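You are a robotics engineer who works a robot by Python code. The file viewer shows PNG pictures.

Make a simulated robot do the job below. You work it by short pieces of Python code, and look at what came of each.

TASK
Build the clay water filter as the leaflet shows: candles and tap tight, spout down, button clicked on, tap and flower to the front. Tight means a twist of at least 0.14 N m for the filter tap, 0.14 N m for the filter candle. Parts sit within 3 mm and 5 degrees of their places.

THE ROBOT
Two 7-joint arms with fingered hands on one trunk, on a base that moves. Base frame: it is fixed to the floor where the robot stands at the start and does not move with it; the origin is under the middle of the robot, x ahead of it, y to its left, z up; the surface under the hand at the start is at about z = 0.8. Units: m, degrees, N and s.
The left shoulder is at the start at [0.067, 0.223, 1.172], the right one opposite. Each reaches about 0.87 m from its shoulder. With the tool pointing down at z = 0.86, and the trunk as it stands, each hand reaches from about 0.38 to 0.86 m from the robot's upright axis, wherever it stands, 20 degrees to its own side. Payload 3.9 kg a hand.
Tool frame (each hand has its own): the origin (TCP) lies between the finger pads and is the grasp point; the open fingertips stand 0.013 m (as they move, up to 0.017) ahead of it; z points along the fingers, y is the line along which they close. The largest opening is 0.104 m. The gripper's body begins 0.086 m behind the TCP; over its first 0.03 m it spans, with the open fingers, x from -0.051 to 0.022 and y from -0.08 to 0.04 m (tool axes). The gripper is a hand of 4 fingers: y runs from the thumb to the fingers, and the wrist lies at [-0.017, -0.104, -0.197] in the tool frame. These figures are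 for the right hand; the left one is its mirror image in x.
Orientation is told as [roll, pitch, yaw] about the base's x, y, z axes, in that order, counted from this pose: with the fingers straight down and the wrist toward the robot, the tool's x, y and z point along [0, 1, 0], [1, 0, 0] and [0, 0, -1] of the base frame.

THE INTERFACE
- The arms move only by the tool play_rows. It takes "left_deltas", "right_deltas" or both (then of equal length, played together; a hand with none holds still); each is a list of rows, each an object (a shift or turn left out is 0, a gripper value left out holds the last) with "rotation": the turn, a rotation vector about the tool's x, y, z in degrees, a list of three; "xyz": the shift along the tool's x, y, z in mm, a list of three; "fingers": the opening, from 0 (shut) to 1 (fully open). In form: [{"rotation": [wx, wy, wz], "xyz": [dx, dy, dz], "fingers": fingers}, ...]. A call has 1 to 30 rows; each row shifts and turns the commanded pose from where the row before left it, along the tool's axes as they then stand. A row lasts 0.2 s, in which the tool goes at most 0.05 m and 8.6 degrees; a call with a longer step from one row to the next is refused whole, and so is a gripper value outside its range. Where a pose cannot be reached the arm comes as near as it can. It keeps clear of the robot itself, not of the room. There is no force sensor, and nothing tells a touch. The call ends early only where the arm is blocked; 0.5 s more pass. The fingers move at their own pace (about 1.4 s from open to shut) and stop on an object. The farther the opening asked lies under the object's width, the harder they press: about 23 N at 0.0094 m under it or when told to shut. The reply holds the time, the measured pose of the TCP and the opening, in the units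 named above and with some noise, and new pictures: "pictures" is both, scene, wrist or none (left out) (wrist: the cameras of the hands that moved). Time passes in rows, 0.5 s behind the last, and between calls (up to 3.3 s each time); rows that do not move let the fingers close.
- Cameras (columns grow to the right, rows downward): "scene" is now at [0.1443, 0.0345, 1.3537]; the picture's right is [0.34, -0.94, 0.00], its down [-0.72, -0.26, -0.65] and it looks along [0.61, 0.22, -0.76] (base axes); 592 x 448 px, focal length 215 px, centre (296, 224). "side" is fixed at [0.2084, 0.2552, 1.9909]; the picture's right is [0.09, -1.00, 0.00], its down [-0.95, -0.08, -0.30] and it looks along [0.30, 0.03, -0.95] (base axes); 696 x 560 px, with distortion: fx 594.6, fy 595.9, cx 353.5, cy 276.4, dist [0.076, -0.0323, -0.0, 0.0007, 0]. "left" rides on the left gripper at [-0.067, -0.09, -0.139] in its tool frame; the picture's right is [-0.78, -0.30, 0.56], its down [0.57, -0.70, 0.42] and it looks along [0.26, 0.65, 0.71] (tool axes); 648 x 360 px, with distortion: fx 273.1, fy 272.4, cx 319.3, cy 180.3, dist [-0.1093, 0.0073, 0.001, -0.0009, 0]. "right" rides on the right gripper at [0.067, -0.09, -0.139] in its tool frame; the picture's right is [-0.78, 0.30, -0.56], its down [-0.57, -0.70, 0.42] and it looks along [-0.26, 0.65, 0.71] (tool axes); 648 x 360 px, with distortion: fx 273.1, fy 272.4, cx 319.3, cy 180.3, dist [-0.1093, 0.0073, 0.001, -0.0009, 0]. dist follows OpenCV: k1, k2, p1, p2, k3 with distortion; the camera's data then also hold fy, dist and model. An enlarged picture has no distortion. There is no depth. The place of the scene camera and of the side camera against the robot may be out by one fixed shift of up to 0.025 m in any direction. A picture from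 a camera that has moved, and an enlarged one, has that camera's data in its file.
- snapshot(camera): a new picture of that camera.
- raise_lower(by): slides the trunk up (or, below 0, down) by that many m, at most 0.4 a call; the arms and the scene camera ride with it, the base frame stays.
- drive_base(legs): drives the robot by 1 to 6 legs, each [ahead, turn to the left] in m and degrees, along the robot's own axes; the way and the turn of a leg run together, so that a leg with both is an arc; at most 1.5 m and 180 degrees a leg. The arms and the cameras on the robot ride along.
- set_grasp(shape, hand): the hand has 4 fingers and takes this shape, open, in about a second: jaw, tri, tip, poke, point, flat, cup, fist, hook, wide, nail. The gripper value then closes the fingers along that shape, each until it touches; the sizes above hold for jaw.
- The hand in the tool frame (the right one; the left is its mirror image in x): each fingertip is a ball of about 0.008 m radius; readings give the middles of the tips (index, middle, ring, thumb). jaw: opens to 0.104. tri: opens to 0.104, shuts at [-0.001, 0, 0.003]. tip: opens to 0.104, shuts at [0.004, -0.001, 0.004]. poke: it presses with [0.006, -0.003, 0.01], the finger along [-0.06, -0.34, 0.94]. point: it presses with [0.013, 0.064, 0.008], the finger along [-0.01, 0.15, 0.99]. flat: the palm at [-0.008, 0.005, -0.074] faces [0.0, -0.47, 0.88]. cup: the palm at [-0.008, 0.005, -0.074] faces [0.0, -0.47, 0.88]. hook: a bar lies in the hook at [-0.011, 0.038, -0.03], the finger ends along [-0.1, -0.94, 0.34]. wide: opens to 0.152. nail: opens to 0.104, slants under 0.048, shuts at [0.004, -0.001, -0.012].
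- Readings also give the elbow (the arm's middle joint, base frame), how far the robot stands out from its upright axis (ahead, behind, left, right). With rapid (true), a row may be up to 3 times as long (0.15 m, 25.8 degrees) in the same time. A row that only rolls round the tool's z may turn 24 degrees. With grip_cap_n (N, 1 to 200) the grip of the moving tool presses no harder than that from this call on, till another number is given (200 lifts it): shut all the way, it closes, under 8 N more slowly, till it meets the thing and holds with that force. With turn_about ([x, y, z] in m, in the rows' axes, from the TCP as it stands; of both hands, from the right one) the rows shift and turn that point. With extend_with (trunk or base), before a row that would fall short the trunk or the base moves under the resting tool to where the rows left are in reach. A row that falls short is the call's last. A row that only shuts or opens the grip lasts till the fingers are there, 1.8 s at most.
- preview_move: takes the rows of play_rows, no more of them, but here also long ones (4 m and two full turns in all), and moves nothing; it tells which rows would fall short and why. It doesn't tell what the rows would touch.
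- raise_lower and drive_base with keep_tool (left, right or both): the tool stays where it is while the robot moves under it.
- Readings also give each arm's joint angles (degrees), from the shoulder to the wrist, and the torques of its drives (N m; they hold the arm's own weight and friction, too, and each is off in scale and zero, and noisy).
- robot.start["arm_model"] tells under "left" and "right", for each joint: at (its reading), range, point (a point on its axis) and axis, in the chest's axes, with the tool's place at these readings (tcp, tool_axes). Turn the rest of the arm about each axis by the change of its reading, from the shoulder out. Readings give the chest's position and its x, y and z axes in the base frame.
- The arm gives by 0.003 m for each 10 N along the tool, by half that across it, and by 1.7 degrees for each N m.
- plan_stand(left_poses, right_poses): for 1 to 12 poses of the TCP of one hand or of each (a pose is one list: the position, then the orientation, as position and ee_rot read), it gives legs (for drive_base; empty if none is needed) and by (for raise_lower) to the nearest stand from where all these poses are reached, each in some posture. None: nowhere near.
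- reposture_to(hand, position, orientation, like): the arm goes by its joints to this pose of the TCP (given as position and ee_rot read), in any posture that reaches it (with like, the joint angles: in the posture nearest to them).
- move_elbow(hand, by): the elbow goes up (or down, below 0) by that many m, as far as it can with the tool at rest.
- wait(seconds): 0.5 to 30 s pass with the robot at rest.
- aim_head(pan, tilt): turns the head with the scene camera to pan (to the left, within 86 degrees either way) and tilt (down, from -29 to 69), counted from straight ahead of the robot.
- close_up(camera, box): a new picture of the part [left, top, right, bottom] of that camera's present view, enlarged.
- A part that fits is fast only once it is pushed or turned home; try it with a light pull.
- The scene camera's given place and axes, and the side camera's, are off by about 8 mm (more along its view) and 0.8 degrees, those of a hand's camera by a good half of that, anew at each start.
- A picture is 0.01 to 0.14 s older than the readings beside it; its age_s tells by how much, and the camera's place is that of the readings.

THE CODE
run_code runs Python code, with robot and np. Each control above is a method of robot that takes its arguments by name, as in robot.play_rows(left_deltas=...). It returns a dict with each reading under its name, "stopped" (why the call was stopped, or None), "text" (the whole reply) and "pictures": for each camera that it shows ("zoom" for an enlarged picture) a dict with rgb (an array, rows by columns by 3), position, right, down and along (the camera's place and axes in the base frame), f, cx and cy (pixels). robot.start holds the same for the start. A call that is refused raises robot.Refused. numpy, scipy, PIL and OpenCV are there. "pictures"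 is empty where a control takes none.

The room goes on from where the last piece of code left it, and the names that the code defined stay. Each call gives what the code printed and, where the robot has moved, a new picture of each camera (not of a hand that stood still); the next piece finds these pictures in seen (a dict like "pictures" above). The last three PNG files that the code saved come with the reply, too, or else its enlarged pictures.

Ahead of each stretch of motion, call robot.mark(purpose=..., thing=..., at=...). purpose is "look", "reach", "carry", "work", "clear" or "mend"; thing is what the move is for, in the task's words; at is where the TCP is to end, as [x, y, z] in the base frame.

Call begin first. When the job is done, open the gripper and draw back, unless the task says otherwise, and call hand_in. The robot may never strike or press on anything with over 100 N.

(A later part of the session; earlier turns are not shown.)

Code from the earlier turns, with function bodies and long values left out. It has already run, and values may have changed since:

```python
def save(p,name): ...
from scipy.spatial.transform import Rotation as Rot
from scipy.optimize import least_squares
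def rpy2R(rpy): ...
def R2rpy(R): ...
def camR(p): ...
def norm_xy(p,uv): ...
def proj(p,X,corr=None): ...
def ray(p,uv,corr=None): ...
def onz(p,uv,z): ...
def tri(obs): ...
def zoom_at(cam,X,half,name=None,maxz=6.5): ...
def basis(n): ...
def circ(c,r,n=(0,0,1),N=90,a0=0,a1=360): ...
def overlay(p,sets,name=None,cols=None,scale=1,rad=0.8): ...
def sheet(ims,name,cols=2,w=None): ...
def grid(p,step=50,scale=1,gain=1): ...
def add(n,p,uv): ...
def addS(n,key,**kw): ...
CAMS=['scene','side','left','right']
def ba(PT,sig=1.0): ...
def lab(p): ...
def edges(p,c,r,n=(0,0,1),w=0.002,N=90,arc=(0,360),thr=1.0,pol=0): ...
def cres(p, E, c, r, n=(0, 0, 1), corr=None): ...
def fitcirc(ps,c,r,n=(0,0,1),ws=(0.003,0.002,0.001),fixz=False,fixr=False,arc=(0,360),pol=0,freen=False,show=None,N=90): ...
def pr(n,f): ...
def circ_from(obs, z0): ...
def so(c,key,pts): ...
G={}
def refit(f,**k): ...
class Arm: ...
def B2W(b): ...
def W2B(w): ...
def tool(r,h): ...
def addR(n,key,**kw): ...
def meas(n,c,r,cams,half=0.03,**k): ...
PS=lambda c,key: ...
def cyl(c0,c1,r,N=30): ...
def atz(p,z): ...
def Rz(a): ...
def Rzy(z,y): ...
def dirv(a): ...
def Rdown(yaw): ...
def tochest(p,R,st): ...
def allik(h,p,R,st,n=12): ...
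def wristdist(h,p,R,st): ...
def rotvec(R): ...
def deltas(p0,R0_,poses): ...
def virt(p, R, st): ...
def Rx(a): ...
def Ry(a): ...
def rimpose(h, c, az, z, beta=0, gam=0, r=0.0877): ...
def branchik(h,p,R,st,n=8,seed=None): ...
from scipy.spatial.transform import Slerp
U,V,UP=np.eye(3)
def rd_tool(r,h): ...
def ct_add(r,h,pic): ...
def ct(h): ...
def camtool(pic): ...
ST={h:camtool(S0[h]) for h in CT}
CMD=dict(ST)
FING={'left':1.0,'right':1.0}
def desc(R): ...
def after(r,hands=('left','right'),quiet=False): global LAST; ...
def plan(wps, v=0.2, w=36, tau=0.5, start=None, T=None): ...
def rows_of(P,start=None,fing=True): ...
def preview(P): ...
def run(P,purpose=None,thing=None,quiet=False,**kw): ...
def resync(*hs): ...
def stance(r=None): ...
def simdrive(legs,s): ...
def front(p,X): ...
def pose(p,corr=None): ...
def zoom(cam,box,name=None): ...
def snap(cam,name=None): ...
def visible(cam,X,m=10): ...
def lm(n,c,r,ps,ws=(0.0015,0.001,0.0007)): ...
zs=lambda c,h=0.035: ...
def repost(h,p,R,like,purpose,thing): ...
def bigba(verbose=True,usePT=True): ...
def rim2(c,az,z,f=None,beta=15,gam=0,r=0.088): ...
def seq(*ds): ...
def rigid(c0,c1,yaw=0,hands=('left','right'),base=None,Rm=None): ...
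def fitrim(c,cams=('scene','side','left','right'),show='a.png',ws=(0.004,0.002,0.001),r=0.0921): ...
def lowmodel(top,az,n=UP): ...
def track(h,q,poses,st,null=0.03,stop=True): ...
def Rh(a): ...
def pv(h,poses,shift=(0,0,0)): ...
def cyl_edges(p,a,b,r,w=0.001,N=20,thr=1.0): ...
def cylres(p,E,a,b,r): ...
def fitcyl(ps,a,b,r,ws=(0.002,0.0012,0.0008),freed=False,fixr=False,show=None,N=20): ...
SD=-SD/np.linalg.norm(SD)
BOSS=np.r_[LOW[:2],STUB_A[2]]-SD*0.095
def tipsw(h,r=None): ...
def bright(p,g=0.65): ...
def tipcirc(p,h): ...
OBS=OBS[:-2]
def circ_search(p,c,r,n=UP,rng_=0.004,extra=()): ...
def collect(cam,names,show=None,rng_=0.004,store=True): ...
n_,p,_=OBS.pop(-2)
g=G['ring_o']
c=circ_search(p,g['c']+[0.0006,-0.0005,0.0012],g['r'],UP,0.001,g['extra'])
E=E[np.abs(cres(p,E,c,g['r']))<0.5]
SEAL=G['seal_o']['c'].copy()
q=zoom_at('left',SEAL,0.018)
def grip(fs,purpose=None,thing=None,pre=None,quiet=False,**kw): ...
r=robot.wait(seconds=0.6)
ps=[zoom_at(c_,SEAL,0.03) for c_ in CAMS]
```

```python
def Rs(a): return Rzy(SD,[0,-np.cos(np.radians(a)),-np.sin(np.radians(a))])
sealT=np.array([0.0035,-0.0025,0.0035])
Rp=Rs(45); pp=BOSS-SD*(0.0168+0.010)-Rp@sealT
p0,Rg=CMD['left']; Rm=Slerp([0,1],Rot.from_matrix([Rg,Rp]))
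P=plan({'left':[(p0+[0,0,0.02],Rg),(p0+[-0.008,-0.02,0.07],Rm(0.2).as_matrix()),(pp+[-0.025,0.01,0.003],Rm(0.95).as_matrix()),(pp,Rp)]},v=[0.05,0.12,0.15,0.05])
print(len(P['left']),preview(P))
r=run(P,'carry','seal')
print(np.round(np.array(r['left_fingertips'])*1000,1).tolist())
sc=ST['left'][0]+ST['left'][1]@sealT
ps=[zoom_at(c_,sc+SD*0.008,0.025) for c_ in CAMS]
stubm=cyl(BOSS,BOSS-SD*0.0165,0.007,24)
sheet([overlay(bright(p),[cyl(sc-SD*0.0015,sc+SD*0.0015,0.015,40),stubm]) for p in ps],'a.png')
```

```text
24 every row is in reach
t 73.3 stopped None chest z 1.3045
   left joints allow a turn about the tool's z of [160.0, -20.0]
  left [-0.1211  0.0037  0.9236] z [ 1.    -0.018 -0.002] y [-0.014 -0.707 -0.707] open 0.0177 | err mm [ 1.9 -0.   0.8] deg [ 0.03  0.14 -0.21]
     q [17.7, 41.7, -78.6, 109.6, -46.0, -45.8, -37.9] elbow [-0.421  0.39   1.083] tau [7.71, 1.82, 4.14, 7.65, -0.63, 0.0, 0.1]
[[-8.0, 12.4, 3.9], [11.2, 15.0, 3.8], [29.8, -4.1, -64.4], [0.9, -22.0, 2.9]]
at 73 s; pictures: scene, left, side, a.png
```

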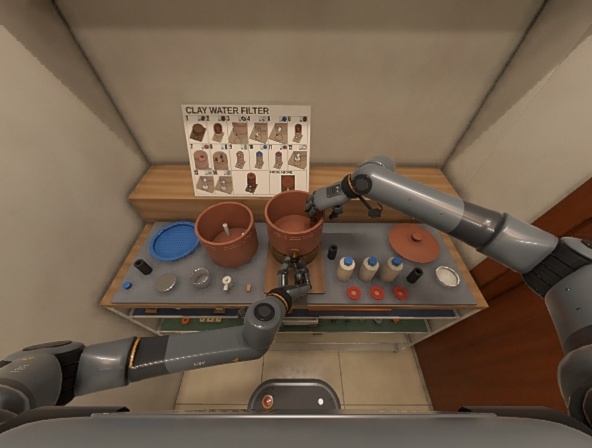

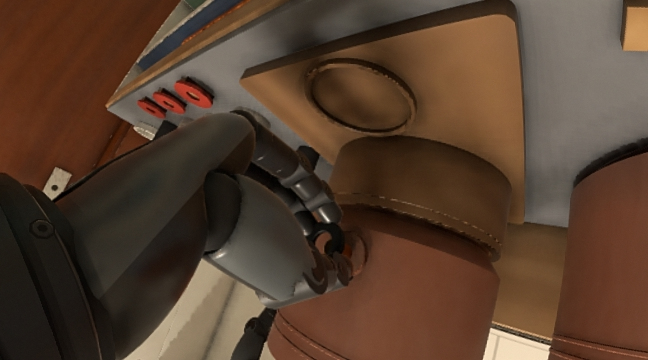

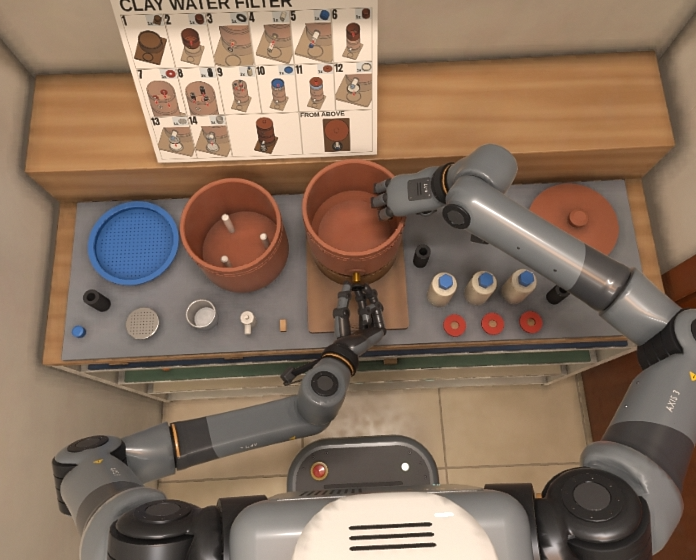

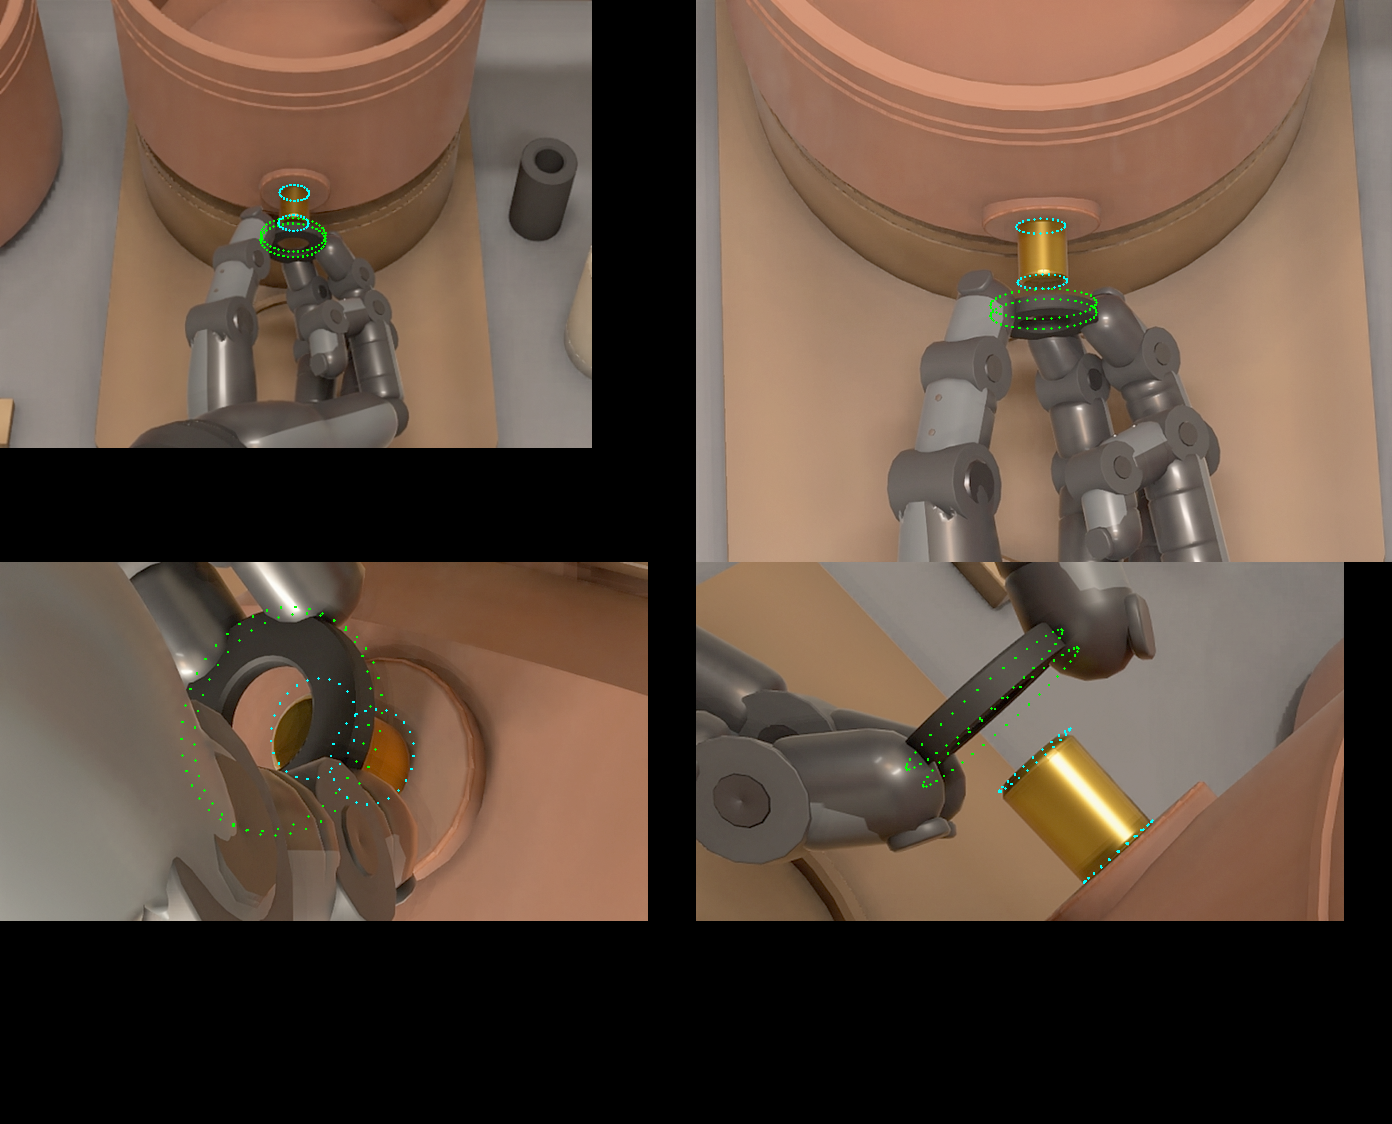

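```python
PS_=[zoom_at(c_,sc+SD*0.004,0.014,maxz=(14 if c_ in('scene','side') else 7)) for c_ in CAMS]
sheet([grid(p,gain=1.8) for p in PS_],'a.png')
```

```text
at 73 s; pictures: a.png
```

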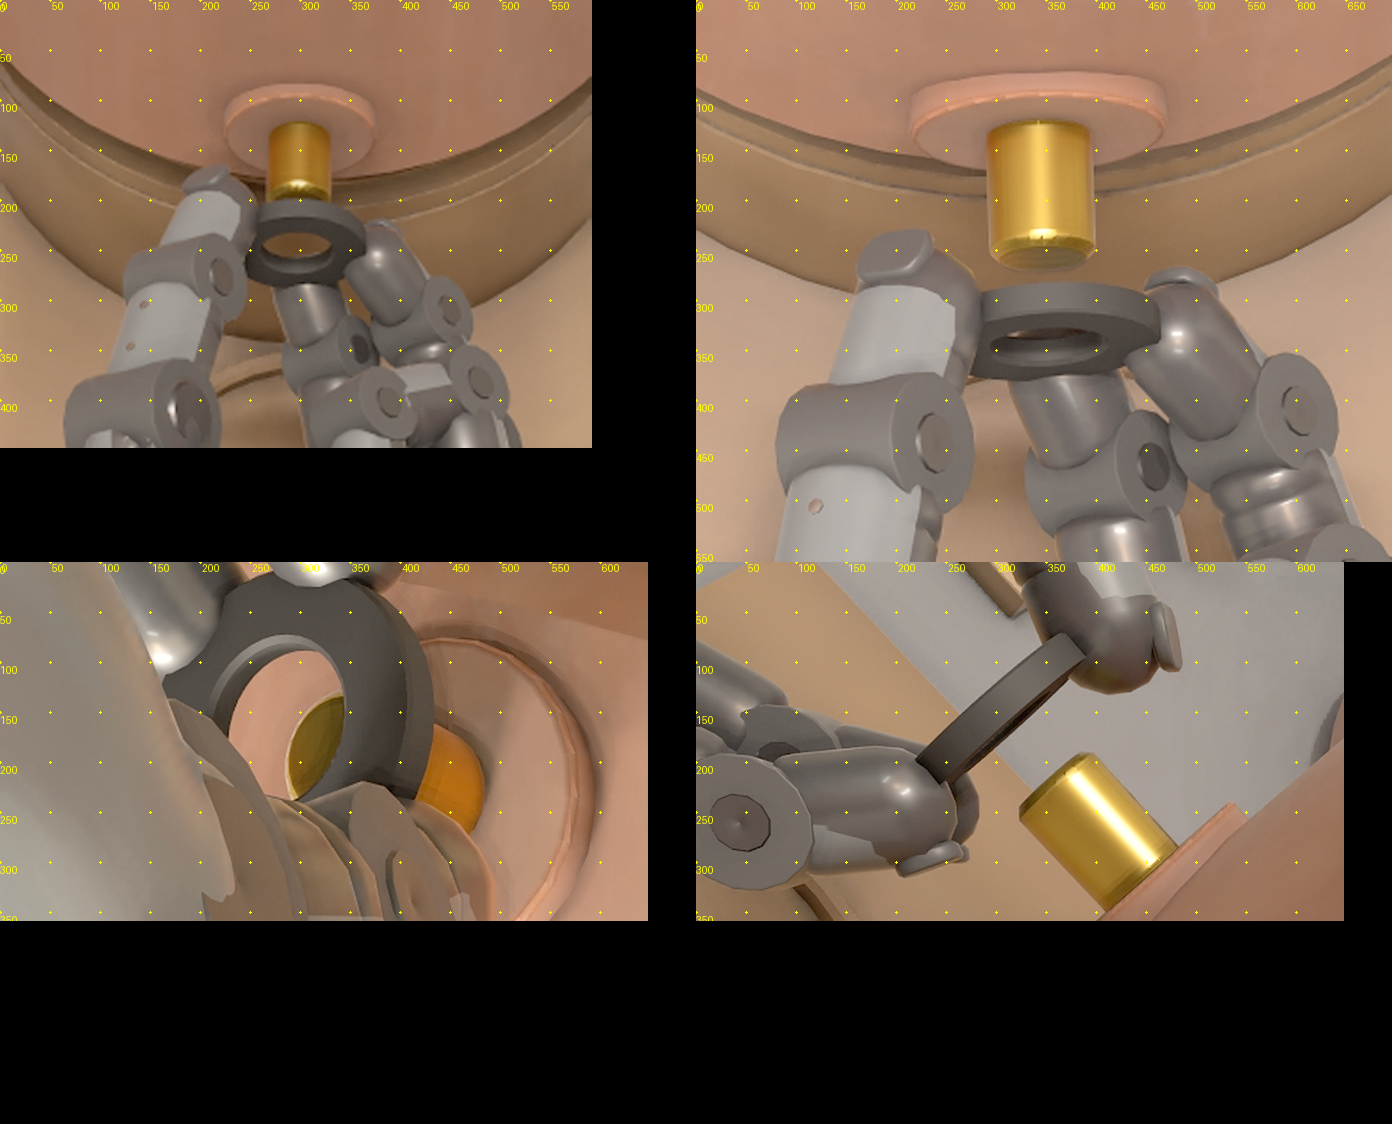

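```python
OFF4=[np.array(x) for x in [(0,0),(696,0),(0,562),(696,562)]]
def shifted(p,d): 
    q={k:v for k,v in p.items()}; q['cx']=p['cx']+d[0]; q['cy']=p['cy']+d[1]; return q
def cdist(p,E,c,r,n,N=720):
    uv=proj(p,circ(c,r,n,N)); E=np.asarray(E,float).reshape(-1,2); D=np.linalg.norm(E[:,None]-uv[None],axis=2); i=D.argmin(1); tg=uv[(i+1)%N]-uv[i-1]; tg/=np.linalg.norm(tg,axis=1,keepdims=True)
    e=E-uv[i]; R,t=pose(p); return (e[:,0]*tg[:,1]-e[:,1]*tg[:,0])*((np.asarray(c)-t)@R[:,2])/p['f']*1000
a,b,r_=fitcyl([PS_[0],PS_[1],PS_[3]],BOSS-SD*0.004,BOSS-SD*0.013,0.0069,ws=(0.0012,0.0008))
pts={'back':[[(298,216),(298,286),(365,250),(260,223)],[(1048,312),(1048,380),(1160,340),(990,321)],[(408,710),(395,640),(403,770)],[(916,763),(1062,632),(985,688)]],
     'front':[[(298,200)],[(1048,282)],[(433,700),(420,640)],[(940,785),(1086,655)]],
     'inner':[[(262,251),(334,251),(298,232),(298,271)],[(989,347),(1110,345),(1048,328),(1048,363)],[(285,634),(345,700),(212,700),(240,655)],[]]}
def fs(x):
    n=np.array([1,x[3],x[4]]); n/=np.linalg.norm(n); r=[]
    for k,(dc,rr) in {'back':(0,0.015),'front':(x[5],0.015),'inner':(0,x[6])}.items():
        for p,o,L in zip(PS_,OFF4,pts[k]):
            if L: r+=list(cdist(p,np.array(L)-o,x[:3]+n*dc,rr,n))
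    return np.array(r)
s=least_squares(fs,np.r_[sc-SD*0.004,0,0,0.003,0.008],x_scale=[1e-3]*3+[.05,.05,1e-3,1e-3],diff_step=None,loss='soft_l1',f_scale=0.3); x=s.x; n=np.array([1,x[3],x[4]]); n/=np.linalg.norm(n)
print(x,n,np.abs(s.fun).mean(),s.fun.round(1))
sealc=x[:3]+n*x[5]/2; e=sealc-a; e_ax=e@SD; print('offset from stub axis mm',(e-SD*e_ax)*1000,'before boss',(BOSS-sealc)@SD,'in tool',(sealc-ST['left'][0])@ST['left'][1])
sheet([overlay(bright(p),[np.vstack([circ(x[:3],0.015,n,60),circ(x[:3],x[6],n,40)]),circ(x[:3]+n*x[5],0.015,n,60),cyl(a+SD*0.004,b-SD*0.0035,r_,30),circ(a+SD*0.004,0.0168,SD,60)]) for p in PS_],'a.png')
```

```text
cyl [-0.0967  0.0025  0.9268] [-0.1057  0.0026  0.9268] r 0.0070 dir [-1.     0.014  0.   ] med [0.06, 0.07, 0.03] [40, 40, 40]
[-0.122   0.0029  0.9278  0.0145 -0.0195  0.0038  0.0076] [ 0.9997  0.0145 -0.0195] 0.33618243260301817 [-0.6 -0.3 -0.4 -0.8 -0.1  0.   0.1 -0.3  0.  -0.7  0.9  0.2 -0.1  0.5 -0.5  0.2  0.1 -0.1  0.2 -0.3 -0.1  0.4 -0.   0.3 -0.2  1.   0.1 -0.  -0.4  0.6 -0.5
 -0.6]
offset from stub axis mm [0.0017 0.1227 0.906 ] before boss 0.027328678963853704 in tool [ 0.0034 -0.0024  0.001 ]
at 73 s; pictures: a.png
```

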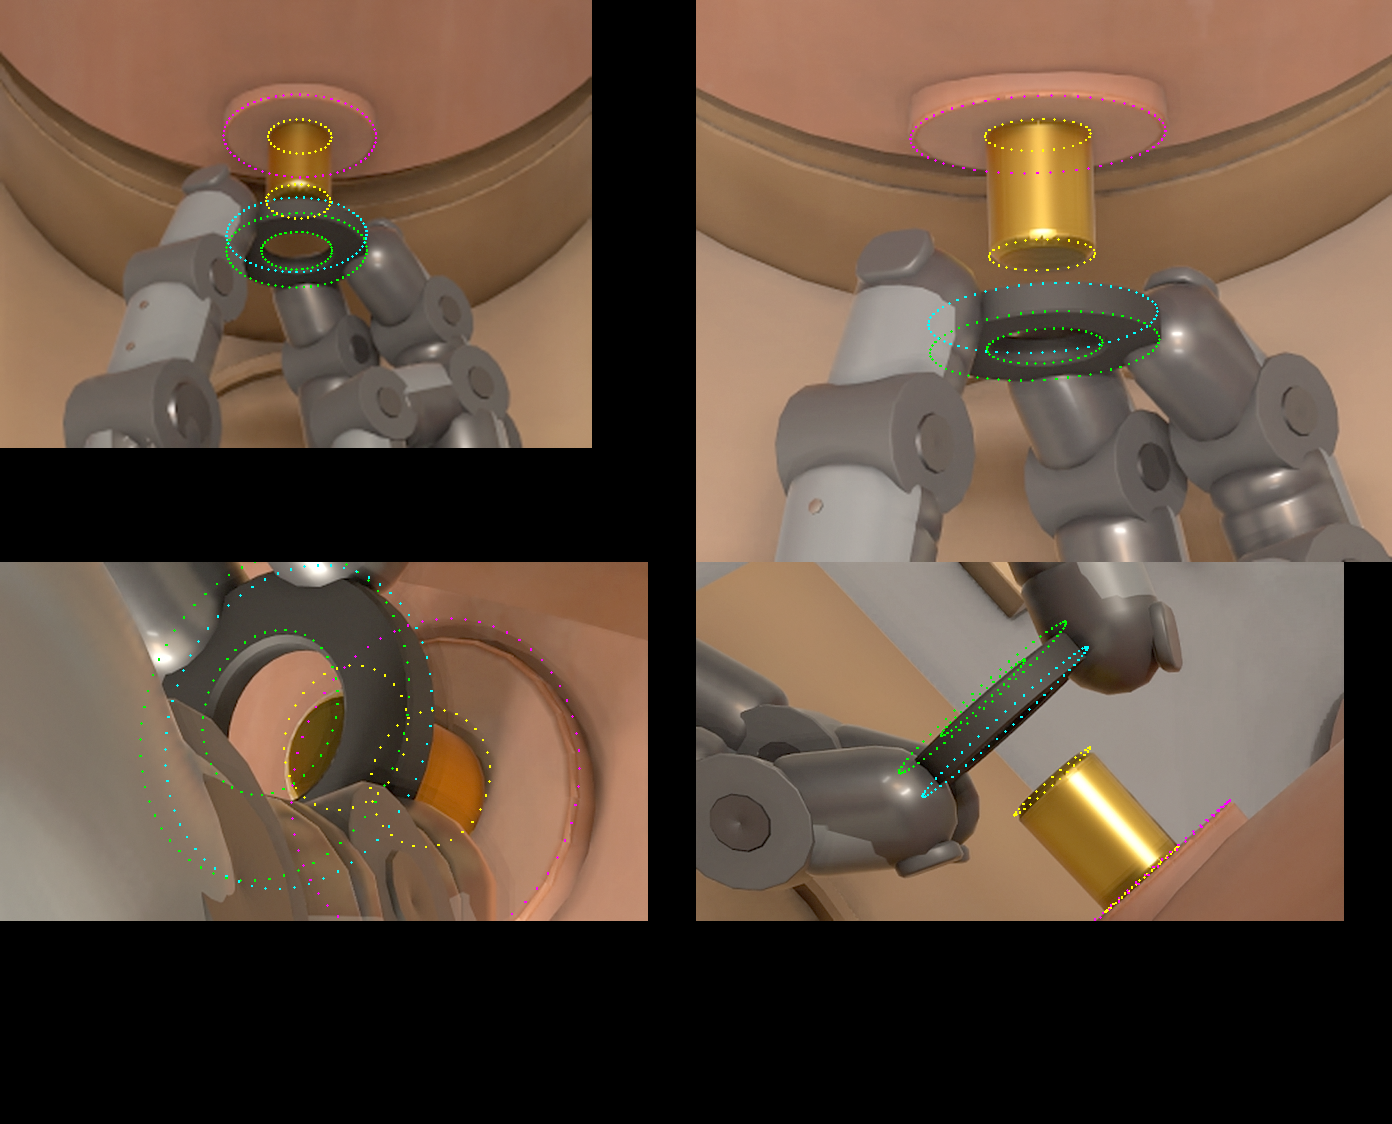

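```python
BOSS=a+SD*0.004
pL=PS_[2]
bpts=np.array([(445,637),(500,648),(550,692),(578,765),(573,840),(540,900)])-OFF4[2]
spts=np.array([(485,785),(470,745),(475,828)])-OFF4[2]
tpts=np.array([(286,765),(300,720),(335,694)])-OFF4[2]
def fb(d):
    q=shifted(pL,d); return np.r_[cdist(q,bpts,BOSS,0.0163,SD),cdist(q,spts,BOSS,0.007,SD),cdist(q,tpts,BOSS-SD*0.0165,0.006,SD)]
s=least_squares(fb,[0,10.]); print(s.x,s.fun.round(2))
PS_[2]=shifted(pL,s.x)
s=least_squares(fs,x,x_scale=[1e-3]*3+[.05,.05,1e-3,1e-3],loss='soft_l1',f_scale=0.3); x=s.x; n=np.array([1,x[3],x[4]]); n/=np.linalg.norm(n)
print(x,n,np.abs(s.fun).mean(),s.fun.round(1))
sealc=x[:3]+n*x[5]/2; e=sealc-a; e_ax=e@SD; print('offset from stub axis mm',(e-SD*e_ax)*1000,'before boss',(BOSS-sealc)@SD,'in tool',(sealc-ST['left'][0])@ST['left'][1])
sheet([overlay(bright(p),[np.vstack([circ(x[:3],0.015,n,60),circ(x[:3],x[6],n,40)]),circ(x[:3]+n*x[5],0.015,n,60),np.vstack([circ(BOSS,0.007,SD,30),circ(BOSS-SD*0.0165,0.006,SD,30)]),circ(BOSS,0.0163,SD,60)]) for p in PS_],'a.png')
```

```text
[-0.6703 15.6555] [ 0.19  0.22  0.19  0.46  0.76  0.53 -0.46 -0.44 -0.3   0.56  0.36  0.02]
[-0.1218  0.0028  0.927   0.0202 -0.0235  0.0038  0.0078] [ 0.9995  0.0202 -0.0235] 0.2435261599894288 [-0.4 -0.6 -0.5 -0.5 -0.1 -0.1 -0.  -0.2 -0.2 -0.6  0.6  0.4 -0.1  0.1 -0.3  0.2  0.   0.   0.3 -0.3 -0.2  0.   0.1 -0.1 -0.2  0.6  0.  -0.2  0.1  0.3 -0.2
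 -0.1]
offset from stub axis mm [-0.0002 -0.016   0.1141] before boss 0.02718195438207613 in tool [ 0.0029 -0.0017  0.0012]
at 73 s; pictures: a.png
```

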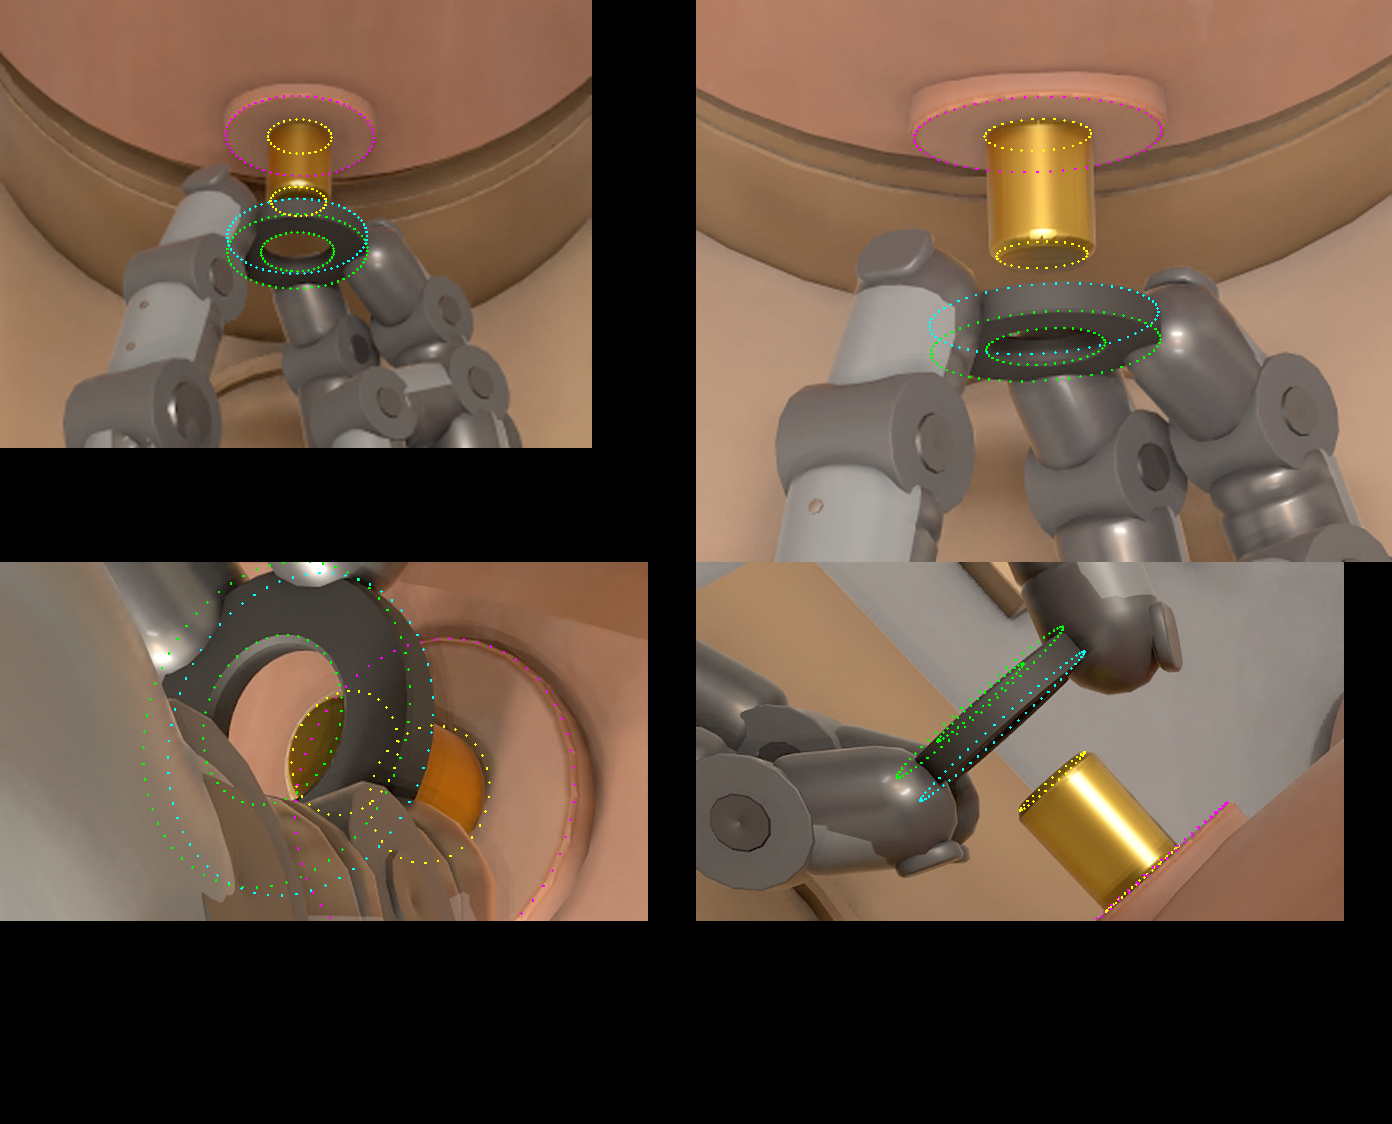

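```python
G['boss']=dict(c=BOSS.copy(),r=0.0165,n=SD.copy())
collect('left',['ring_o','w1_o','w2_o','boss'],'b.png')
collect('scene',['boss','ring_o']); collect('side',['boss'],'c.png')
p0,Rp=CMD['left']
P=plan({'left':[(p0+SD*0.007,Rp),(p0+SD*0.0205,Rp)]},v=[0.02,0.012],tau=0.3)
r=run(P,'carry','seal')
print(np.round(np.array(r['left_fingertips'])*1000,1).tolist())
ps=[zoom_at(c_,BOSS-SD*0.008,0.018,maxz=(12 if c_ in('scene','side') else 7)) for c_ in CAMS]
sheet([overlay(bright(p),[circ(BOSS-SD*0.003,0.015,SD,40)]) for p in ps],'a.png')
```

```text
left ring_o shift mm [-0.2  0.4 -0.5] inliers 51
left w1_o shift mm [ 1.5 -0.7  2.9] inliers 89
left w2_o shift mm [ 1.4 -0.7  3.1] inliers 89
left boss shift mm [ 1.1  1.7 -0.7] inliers 57
scene boss shift mm [-0.2  0.5 -0.1] inliers 53
scene ring_o shift mm [4.  1.7 1.9] inliers 19
side boss shift mm [ 0.2 -0.3  0.1] inliers 74
t 75.5 stopped None chest z 1.3045
   left joints allow a turn about the tool's z of [170.0, -20.0]
  left [-0.1034  0.003   0.9231] z [ 1.    -0.019 -0.006] y [-0.018 -0.707 -0.707] open 0.0170 | err mm [-0.8 -0.4  0.3] deg [-0.02  0.35 -0.3 ]
     q [19.5, 41.1, -77.6, 107.7, -43.8, -44.1, -38.1] elbow [-0.408  0.387  1.087] tau [9.14, 1.46, 5.52, 6.79, -0.77, -0.21, 0.05]
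[[-8.0, 12.4, 3.9], [10.6, 15.3, 2.5], [29.8, -4.1, -64.4], [0.9, -22.0, 2.9]]
at 75 s; pictures: scene, left, side, b.png, c.png, a.png
```

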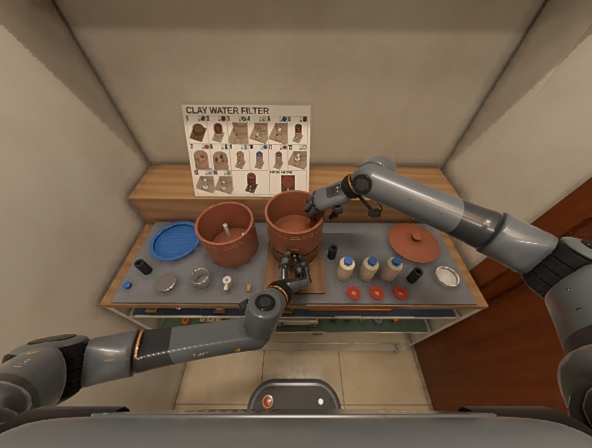

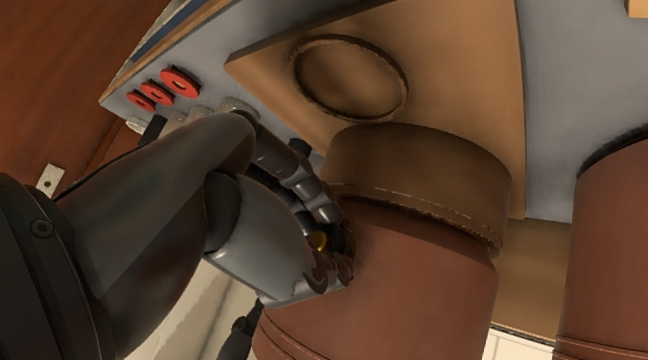

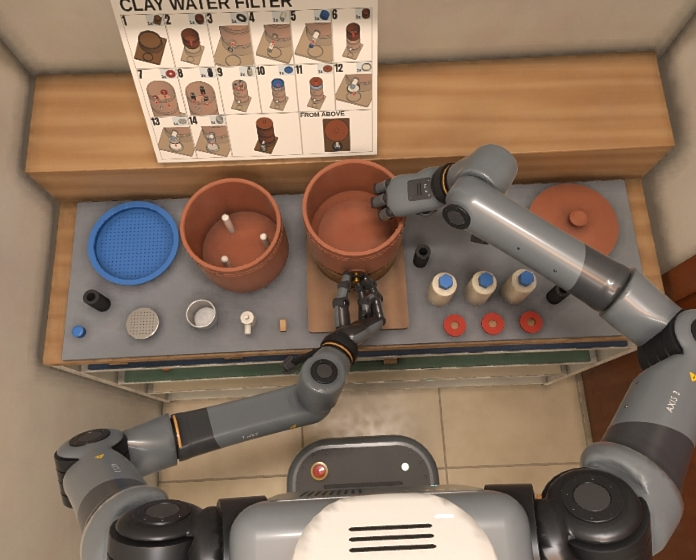

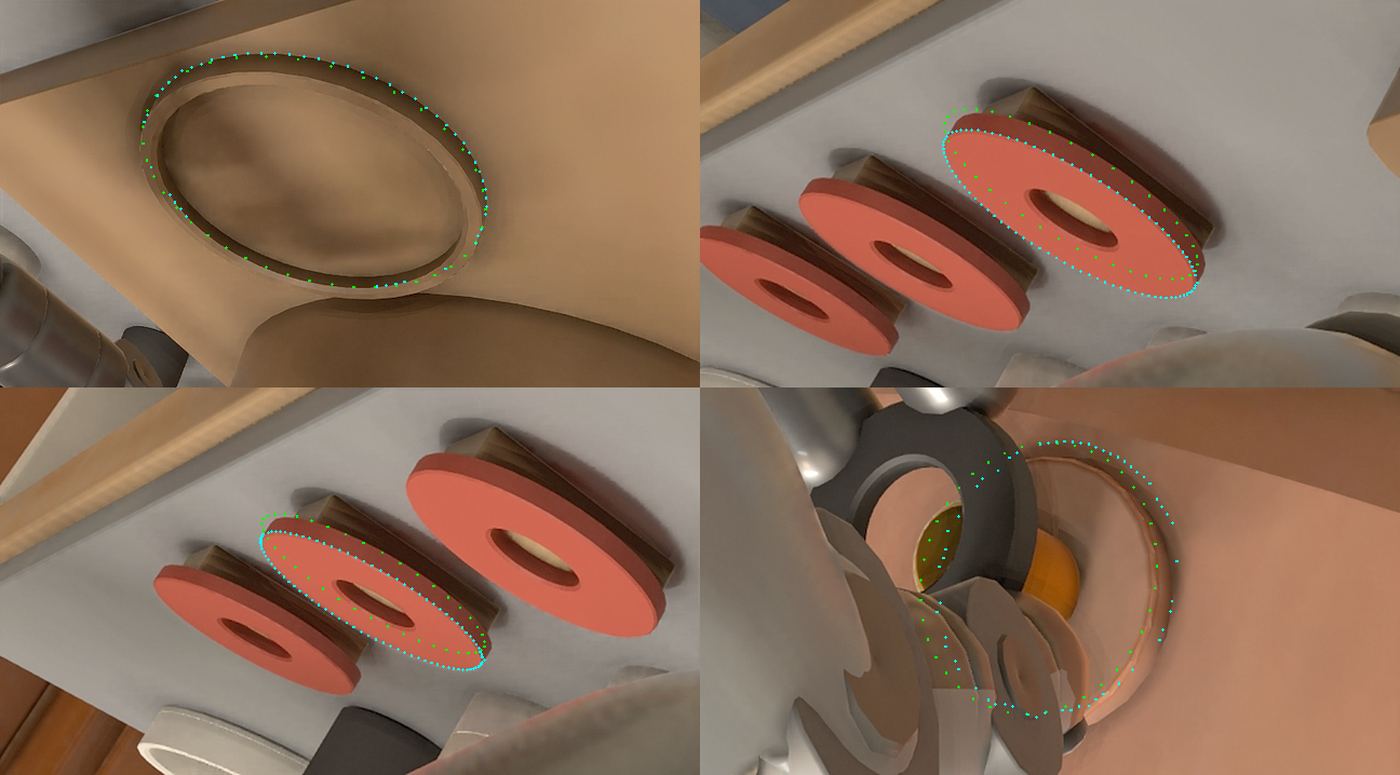

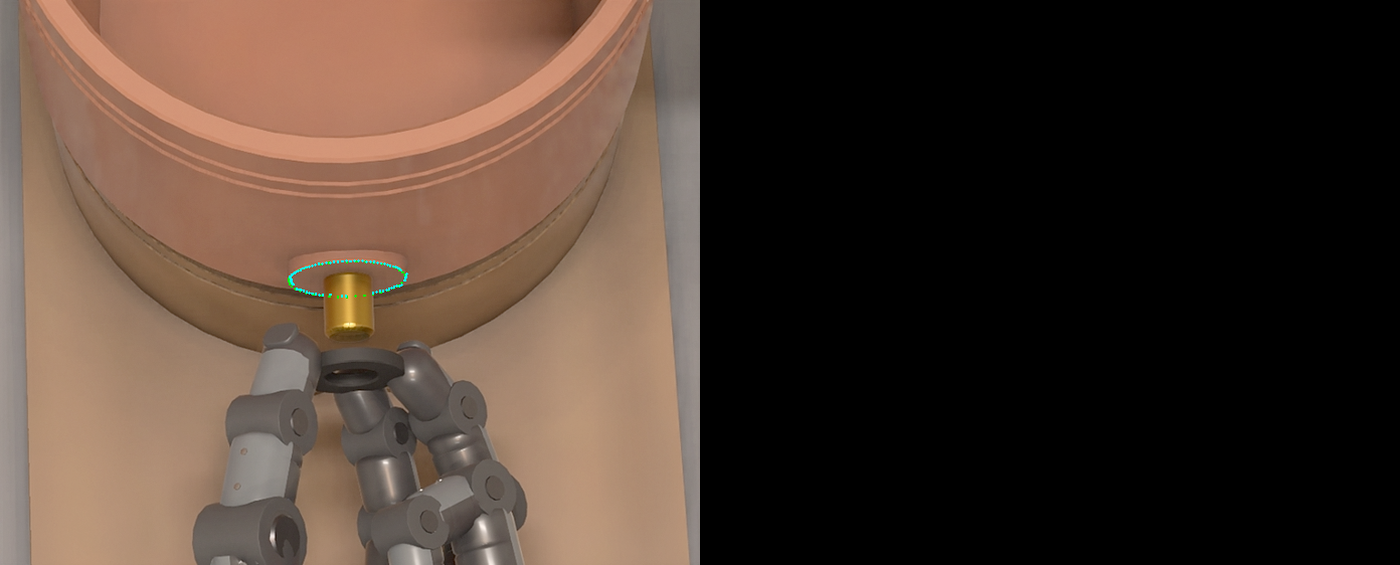

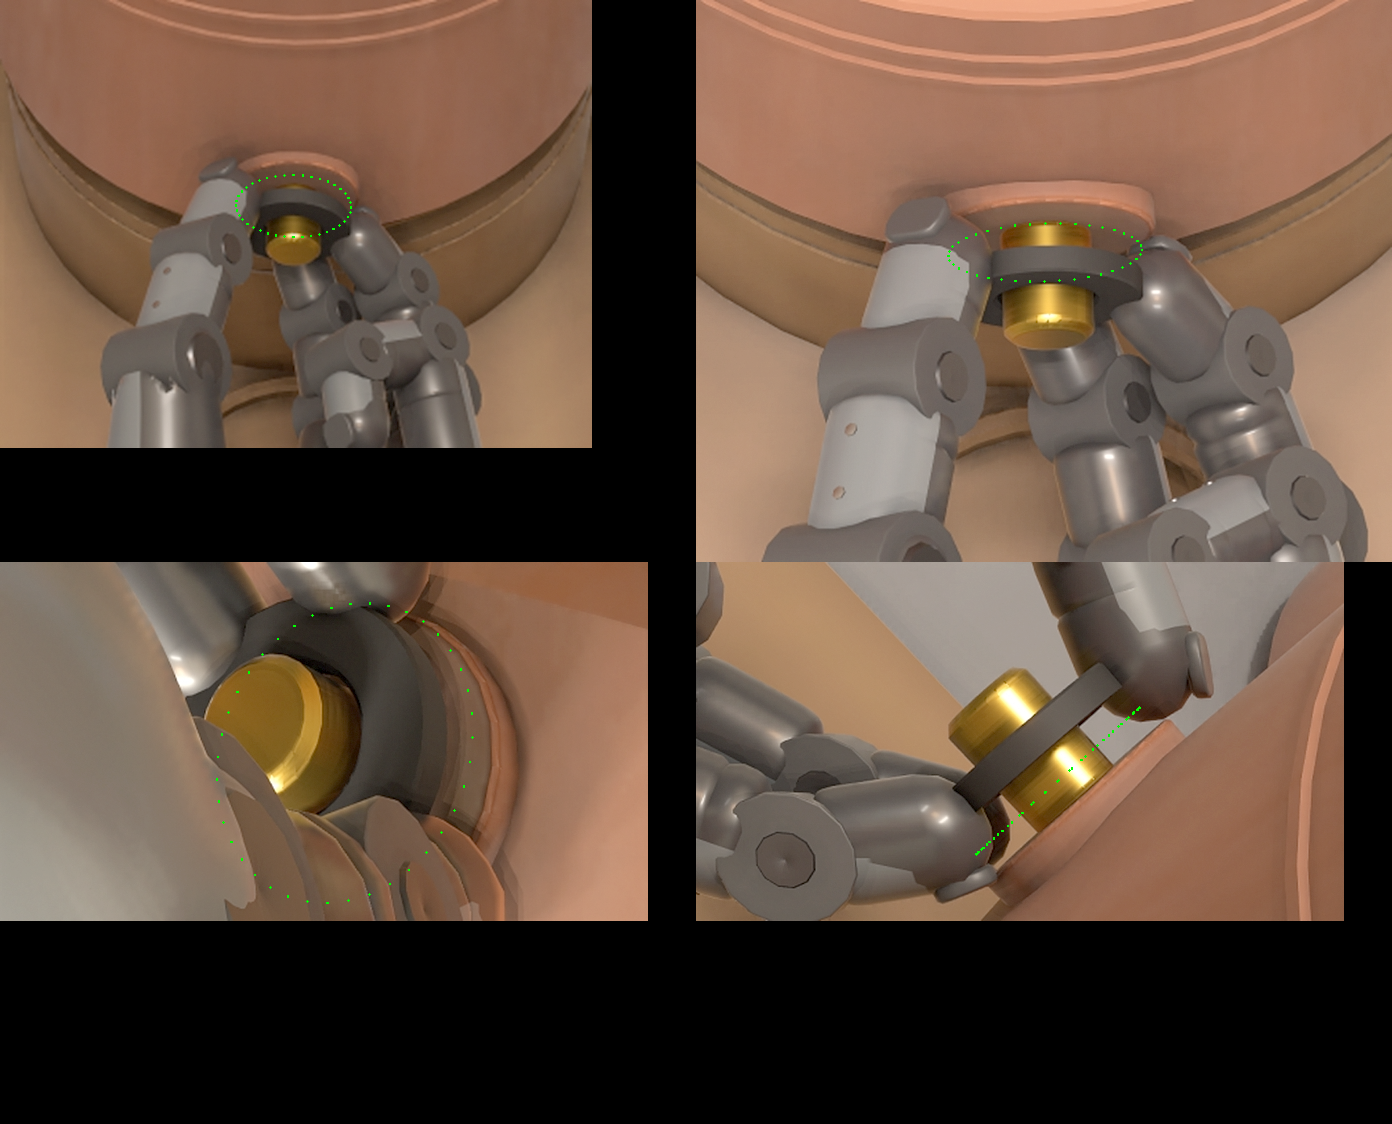

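```python
OBS=[o for i,o in enumerate(OBS) if not (i>=len(OBS)-6 and o[1]['cam']=='left' and o[0] in('ring_o','boss'))]
def raw(h,steps,purpose=None,thing=None,quiet=False,**kw):
    # steps: (p or None, R or None, f or None), one a row
    p,R=CMD[h]; rows=[]
    for q in steps:
        p1=p if q[0] is None else np.array(q[0],float); R1=R if q[1] is None else q[1]; row={}
        if q[0] is not None or q[1] is not None: row=deltas(p,R,[(p1,R1)])[0]
        if len(q)>2 and q[2] is not None and abs(q[2]-FING[h])>1e-6: row['fingers']=float(q[2]); FING[h]=q[2]
        rows.append(row or {'xyz':[0,0,0]}); p,R=p1,R1
    if purpose: robot.mark(purpose=purpose,thing=thing,at=[float(x) for x in B2W(p)])
    r=robot.play_rows(**{h+'_deltas':rows},**kw); CMD[h]=(p,R); after(r,[h],quiet)
    if not quiet: print('   tips',np.round(np.array(r[h+'_fingertips'])*1000,1).tolist())
    return r
STILL=(None,None,None)
def line(p0,p1,n,R=None): 
    s=np.linspace(0,1,n+1)[1:]; s=s*s*(3-2*s) if n>2 else s
    return [(np.array(p0)+(np.array(p1)-p0)*k,R,None) for k in s]
p0,Rp=CMD['left']; p1=p0-SD*0.013+Rp@[0.0014,-0.0034,0]
r=raw('left',[(None,None,0.28),STILL]+line(p0,p1,3)+[(None,None,0.05),STILL,STILL],'work','seal')
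ps=[zoom_at(c_,BOSS-SD*0.012,0.018,maxz=(12 if c_ in('scene','side') else 7)) for c_ in CAMS]
sheet([bright(p) for p in ps],'a.png')
```

```text
t 79.3 stopped None chest z 1.3045
   left joints allow a turn about the tool's z of [160.0, -20.0]
  left [-0.1155  0.0065  0.927 ] z [ 1.    -0.015 -0.001] y [-0.011 -0.707 -0.707] open 0.0087 | err mm [-0.   1.5  0.8] deg [-0.02  0.06 -0.06]
     q [18.2, 41.9, -78.1, 109.8, -44.8, -45.4, -38.5] elbow [-0.415  0.39   1.082] tau [7.49, 1.21, 4.17, 6.97, -0.74, 0.0, 0.1]
   tips [[-7.5, 10.0, 3.1], [11.6, 10.6, 3.4], [30.1, -7.0, -60.4], [-1.3, -7.7, 2.5]]
at 79 s; pictures: scene, left, side, a.png
```

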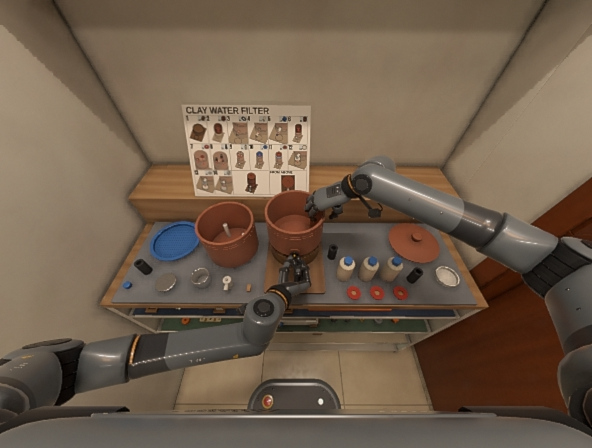

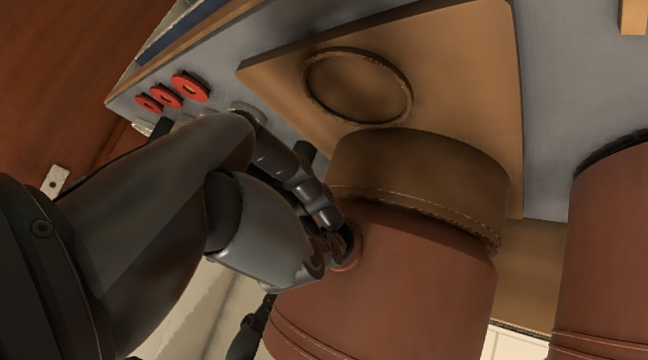

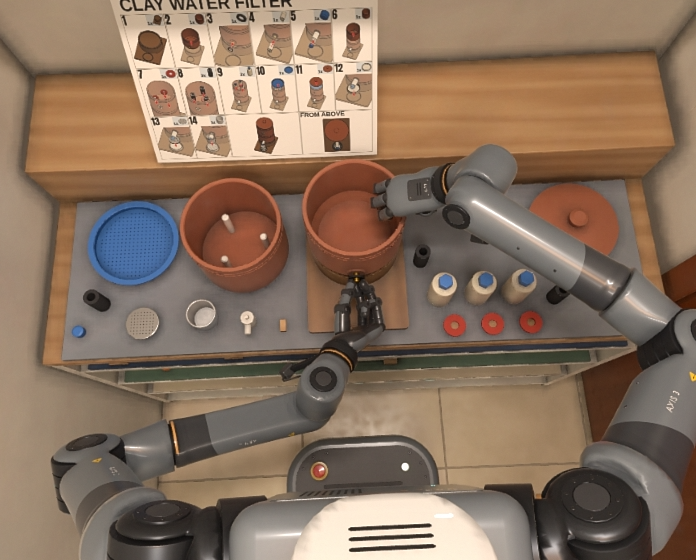

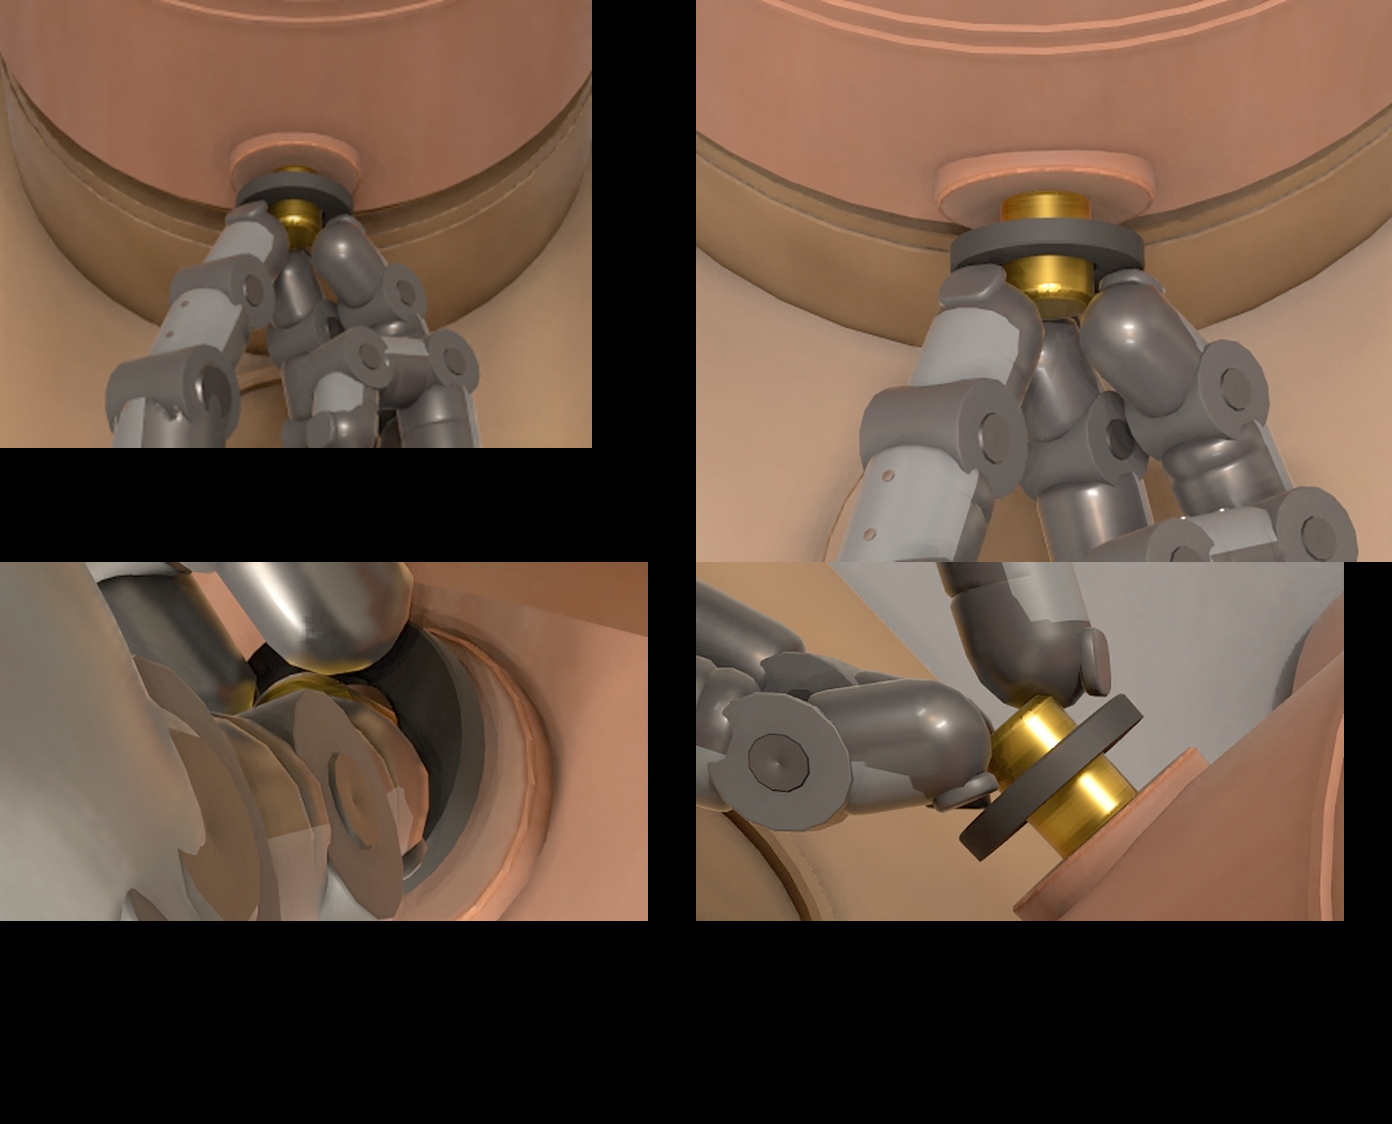

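```python
p0,Rp=CMD['left']; p1=p0+SD*0.0095
r=raw('left',[(None,None,0.10)]+line(p0,p1,5),'work','seal')
ps=[zoom_at(c_,BOSS-SD*0.008,0.018,maxz=(12 if c_ in('scene','side') else 7)) for c_ in CAMS]
sheet([bright(p) for p in ps],'a.png')
```

```text
t 81.0 stopped None chest z 1.3045
   left joints allow a turn about the tool's z of [160.0, -20.0]
  left [-0.1045  0.006   0.9266] z [ 1.    -0.015 -0.002] y [-0.013 -0.707 -0.707] open 0.0116 | err mm [1.5 1.2 0.4] deg [ 0.03  0.14 -0.07]
     q [19.1, 41.7, -77.5, 108.9, -43.6, -44.6, -38.7] elbow [-0.412  0.391  1.087] tau [8.95, 1.32, 5.21, 6.76, -0.76, -0.19, 0.05]
   tips [[-7.7, 11.4, 2.9], [11.6, 13.1, 2.2], [30.9, -7.0, -58.6], [-0.2, -10.7, 1.9]]
at 81 s; pictures: scene, left, side, a.png
```

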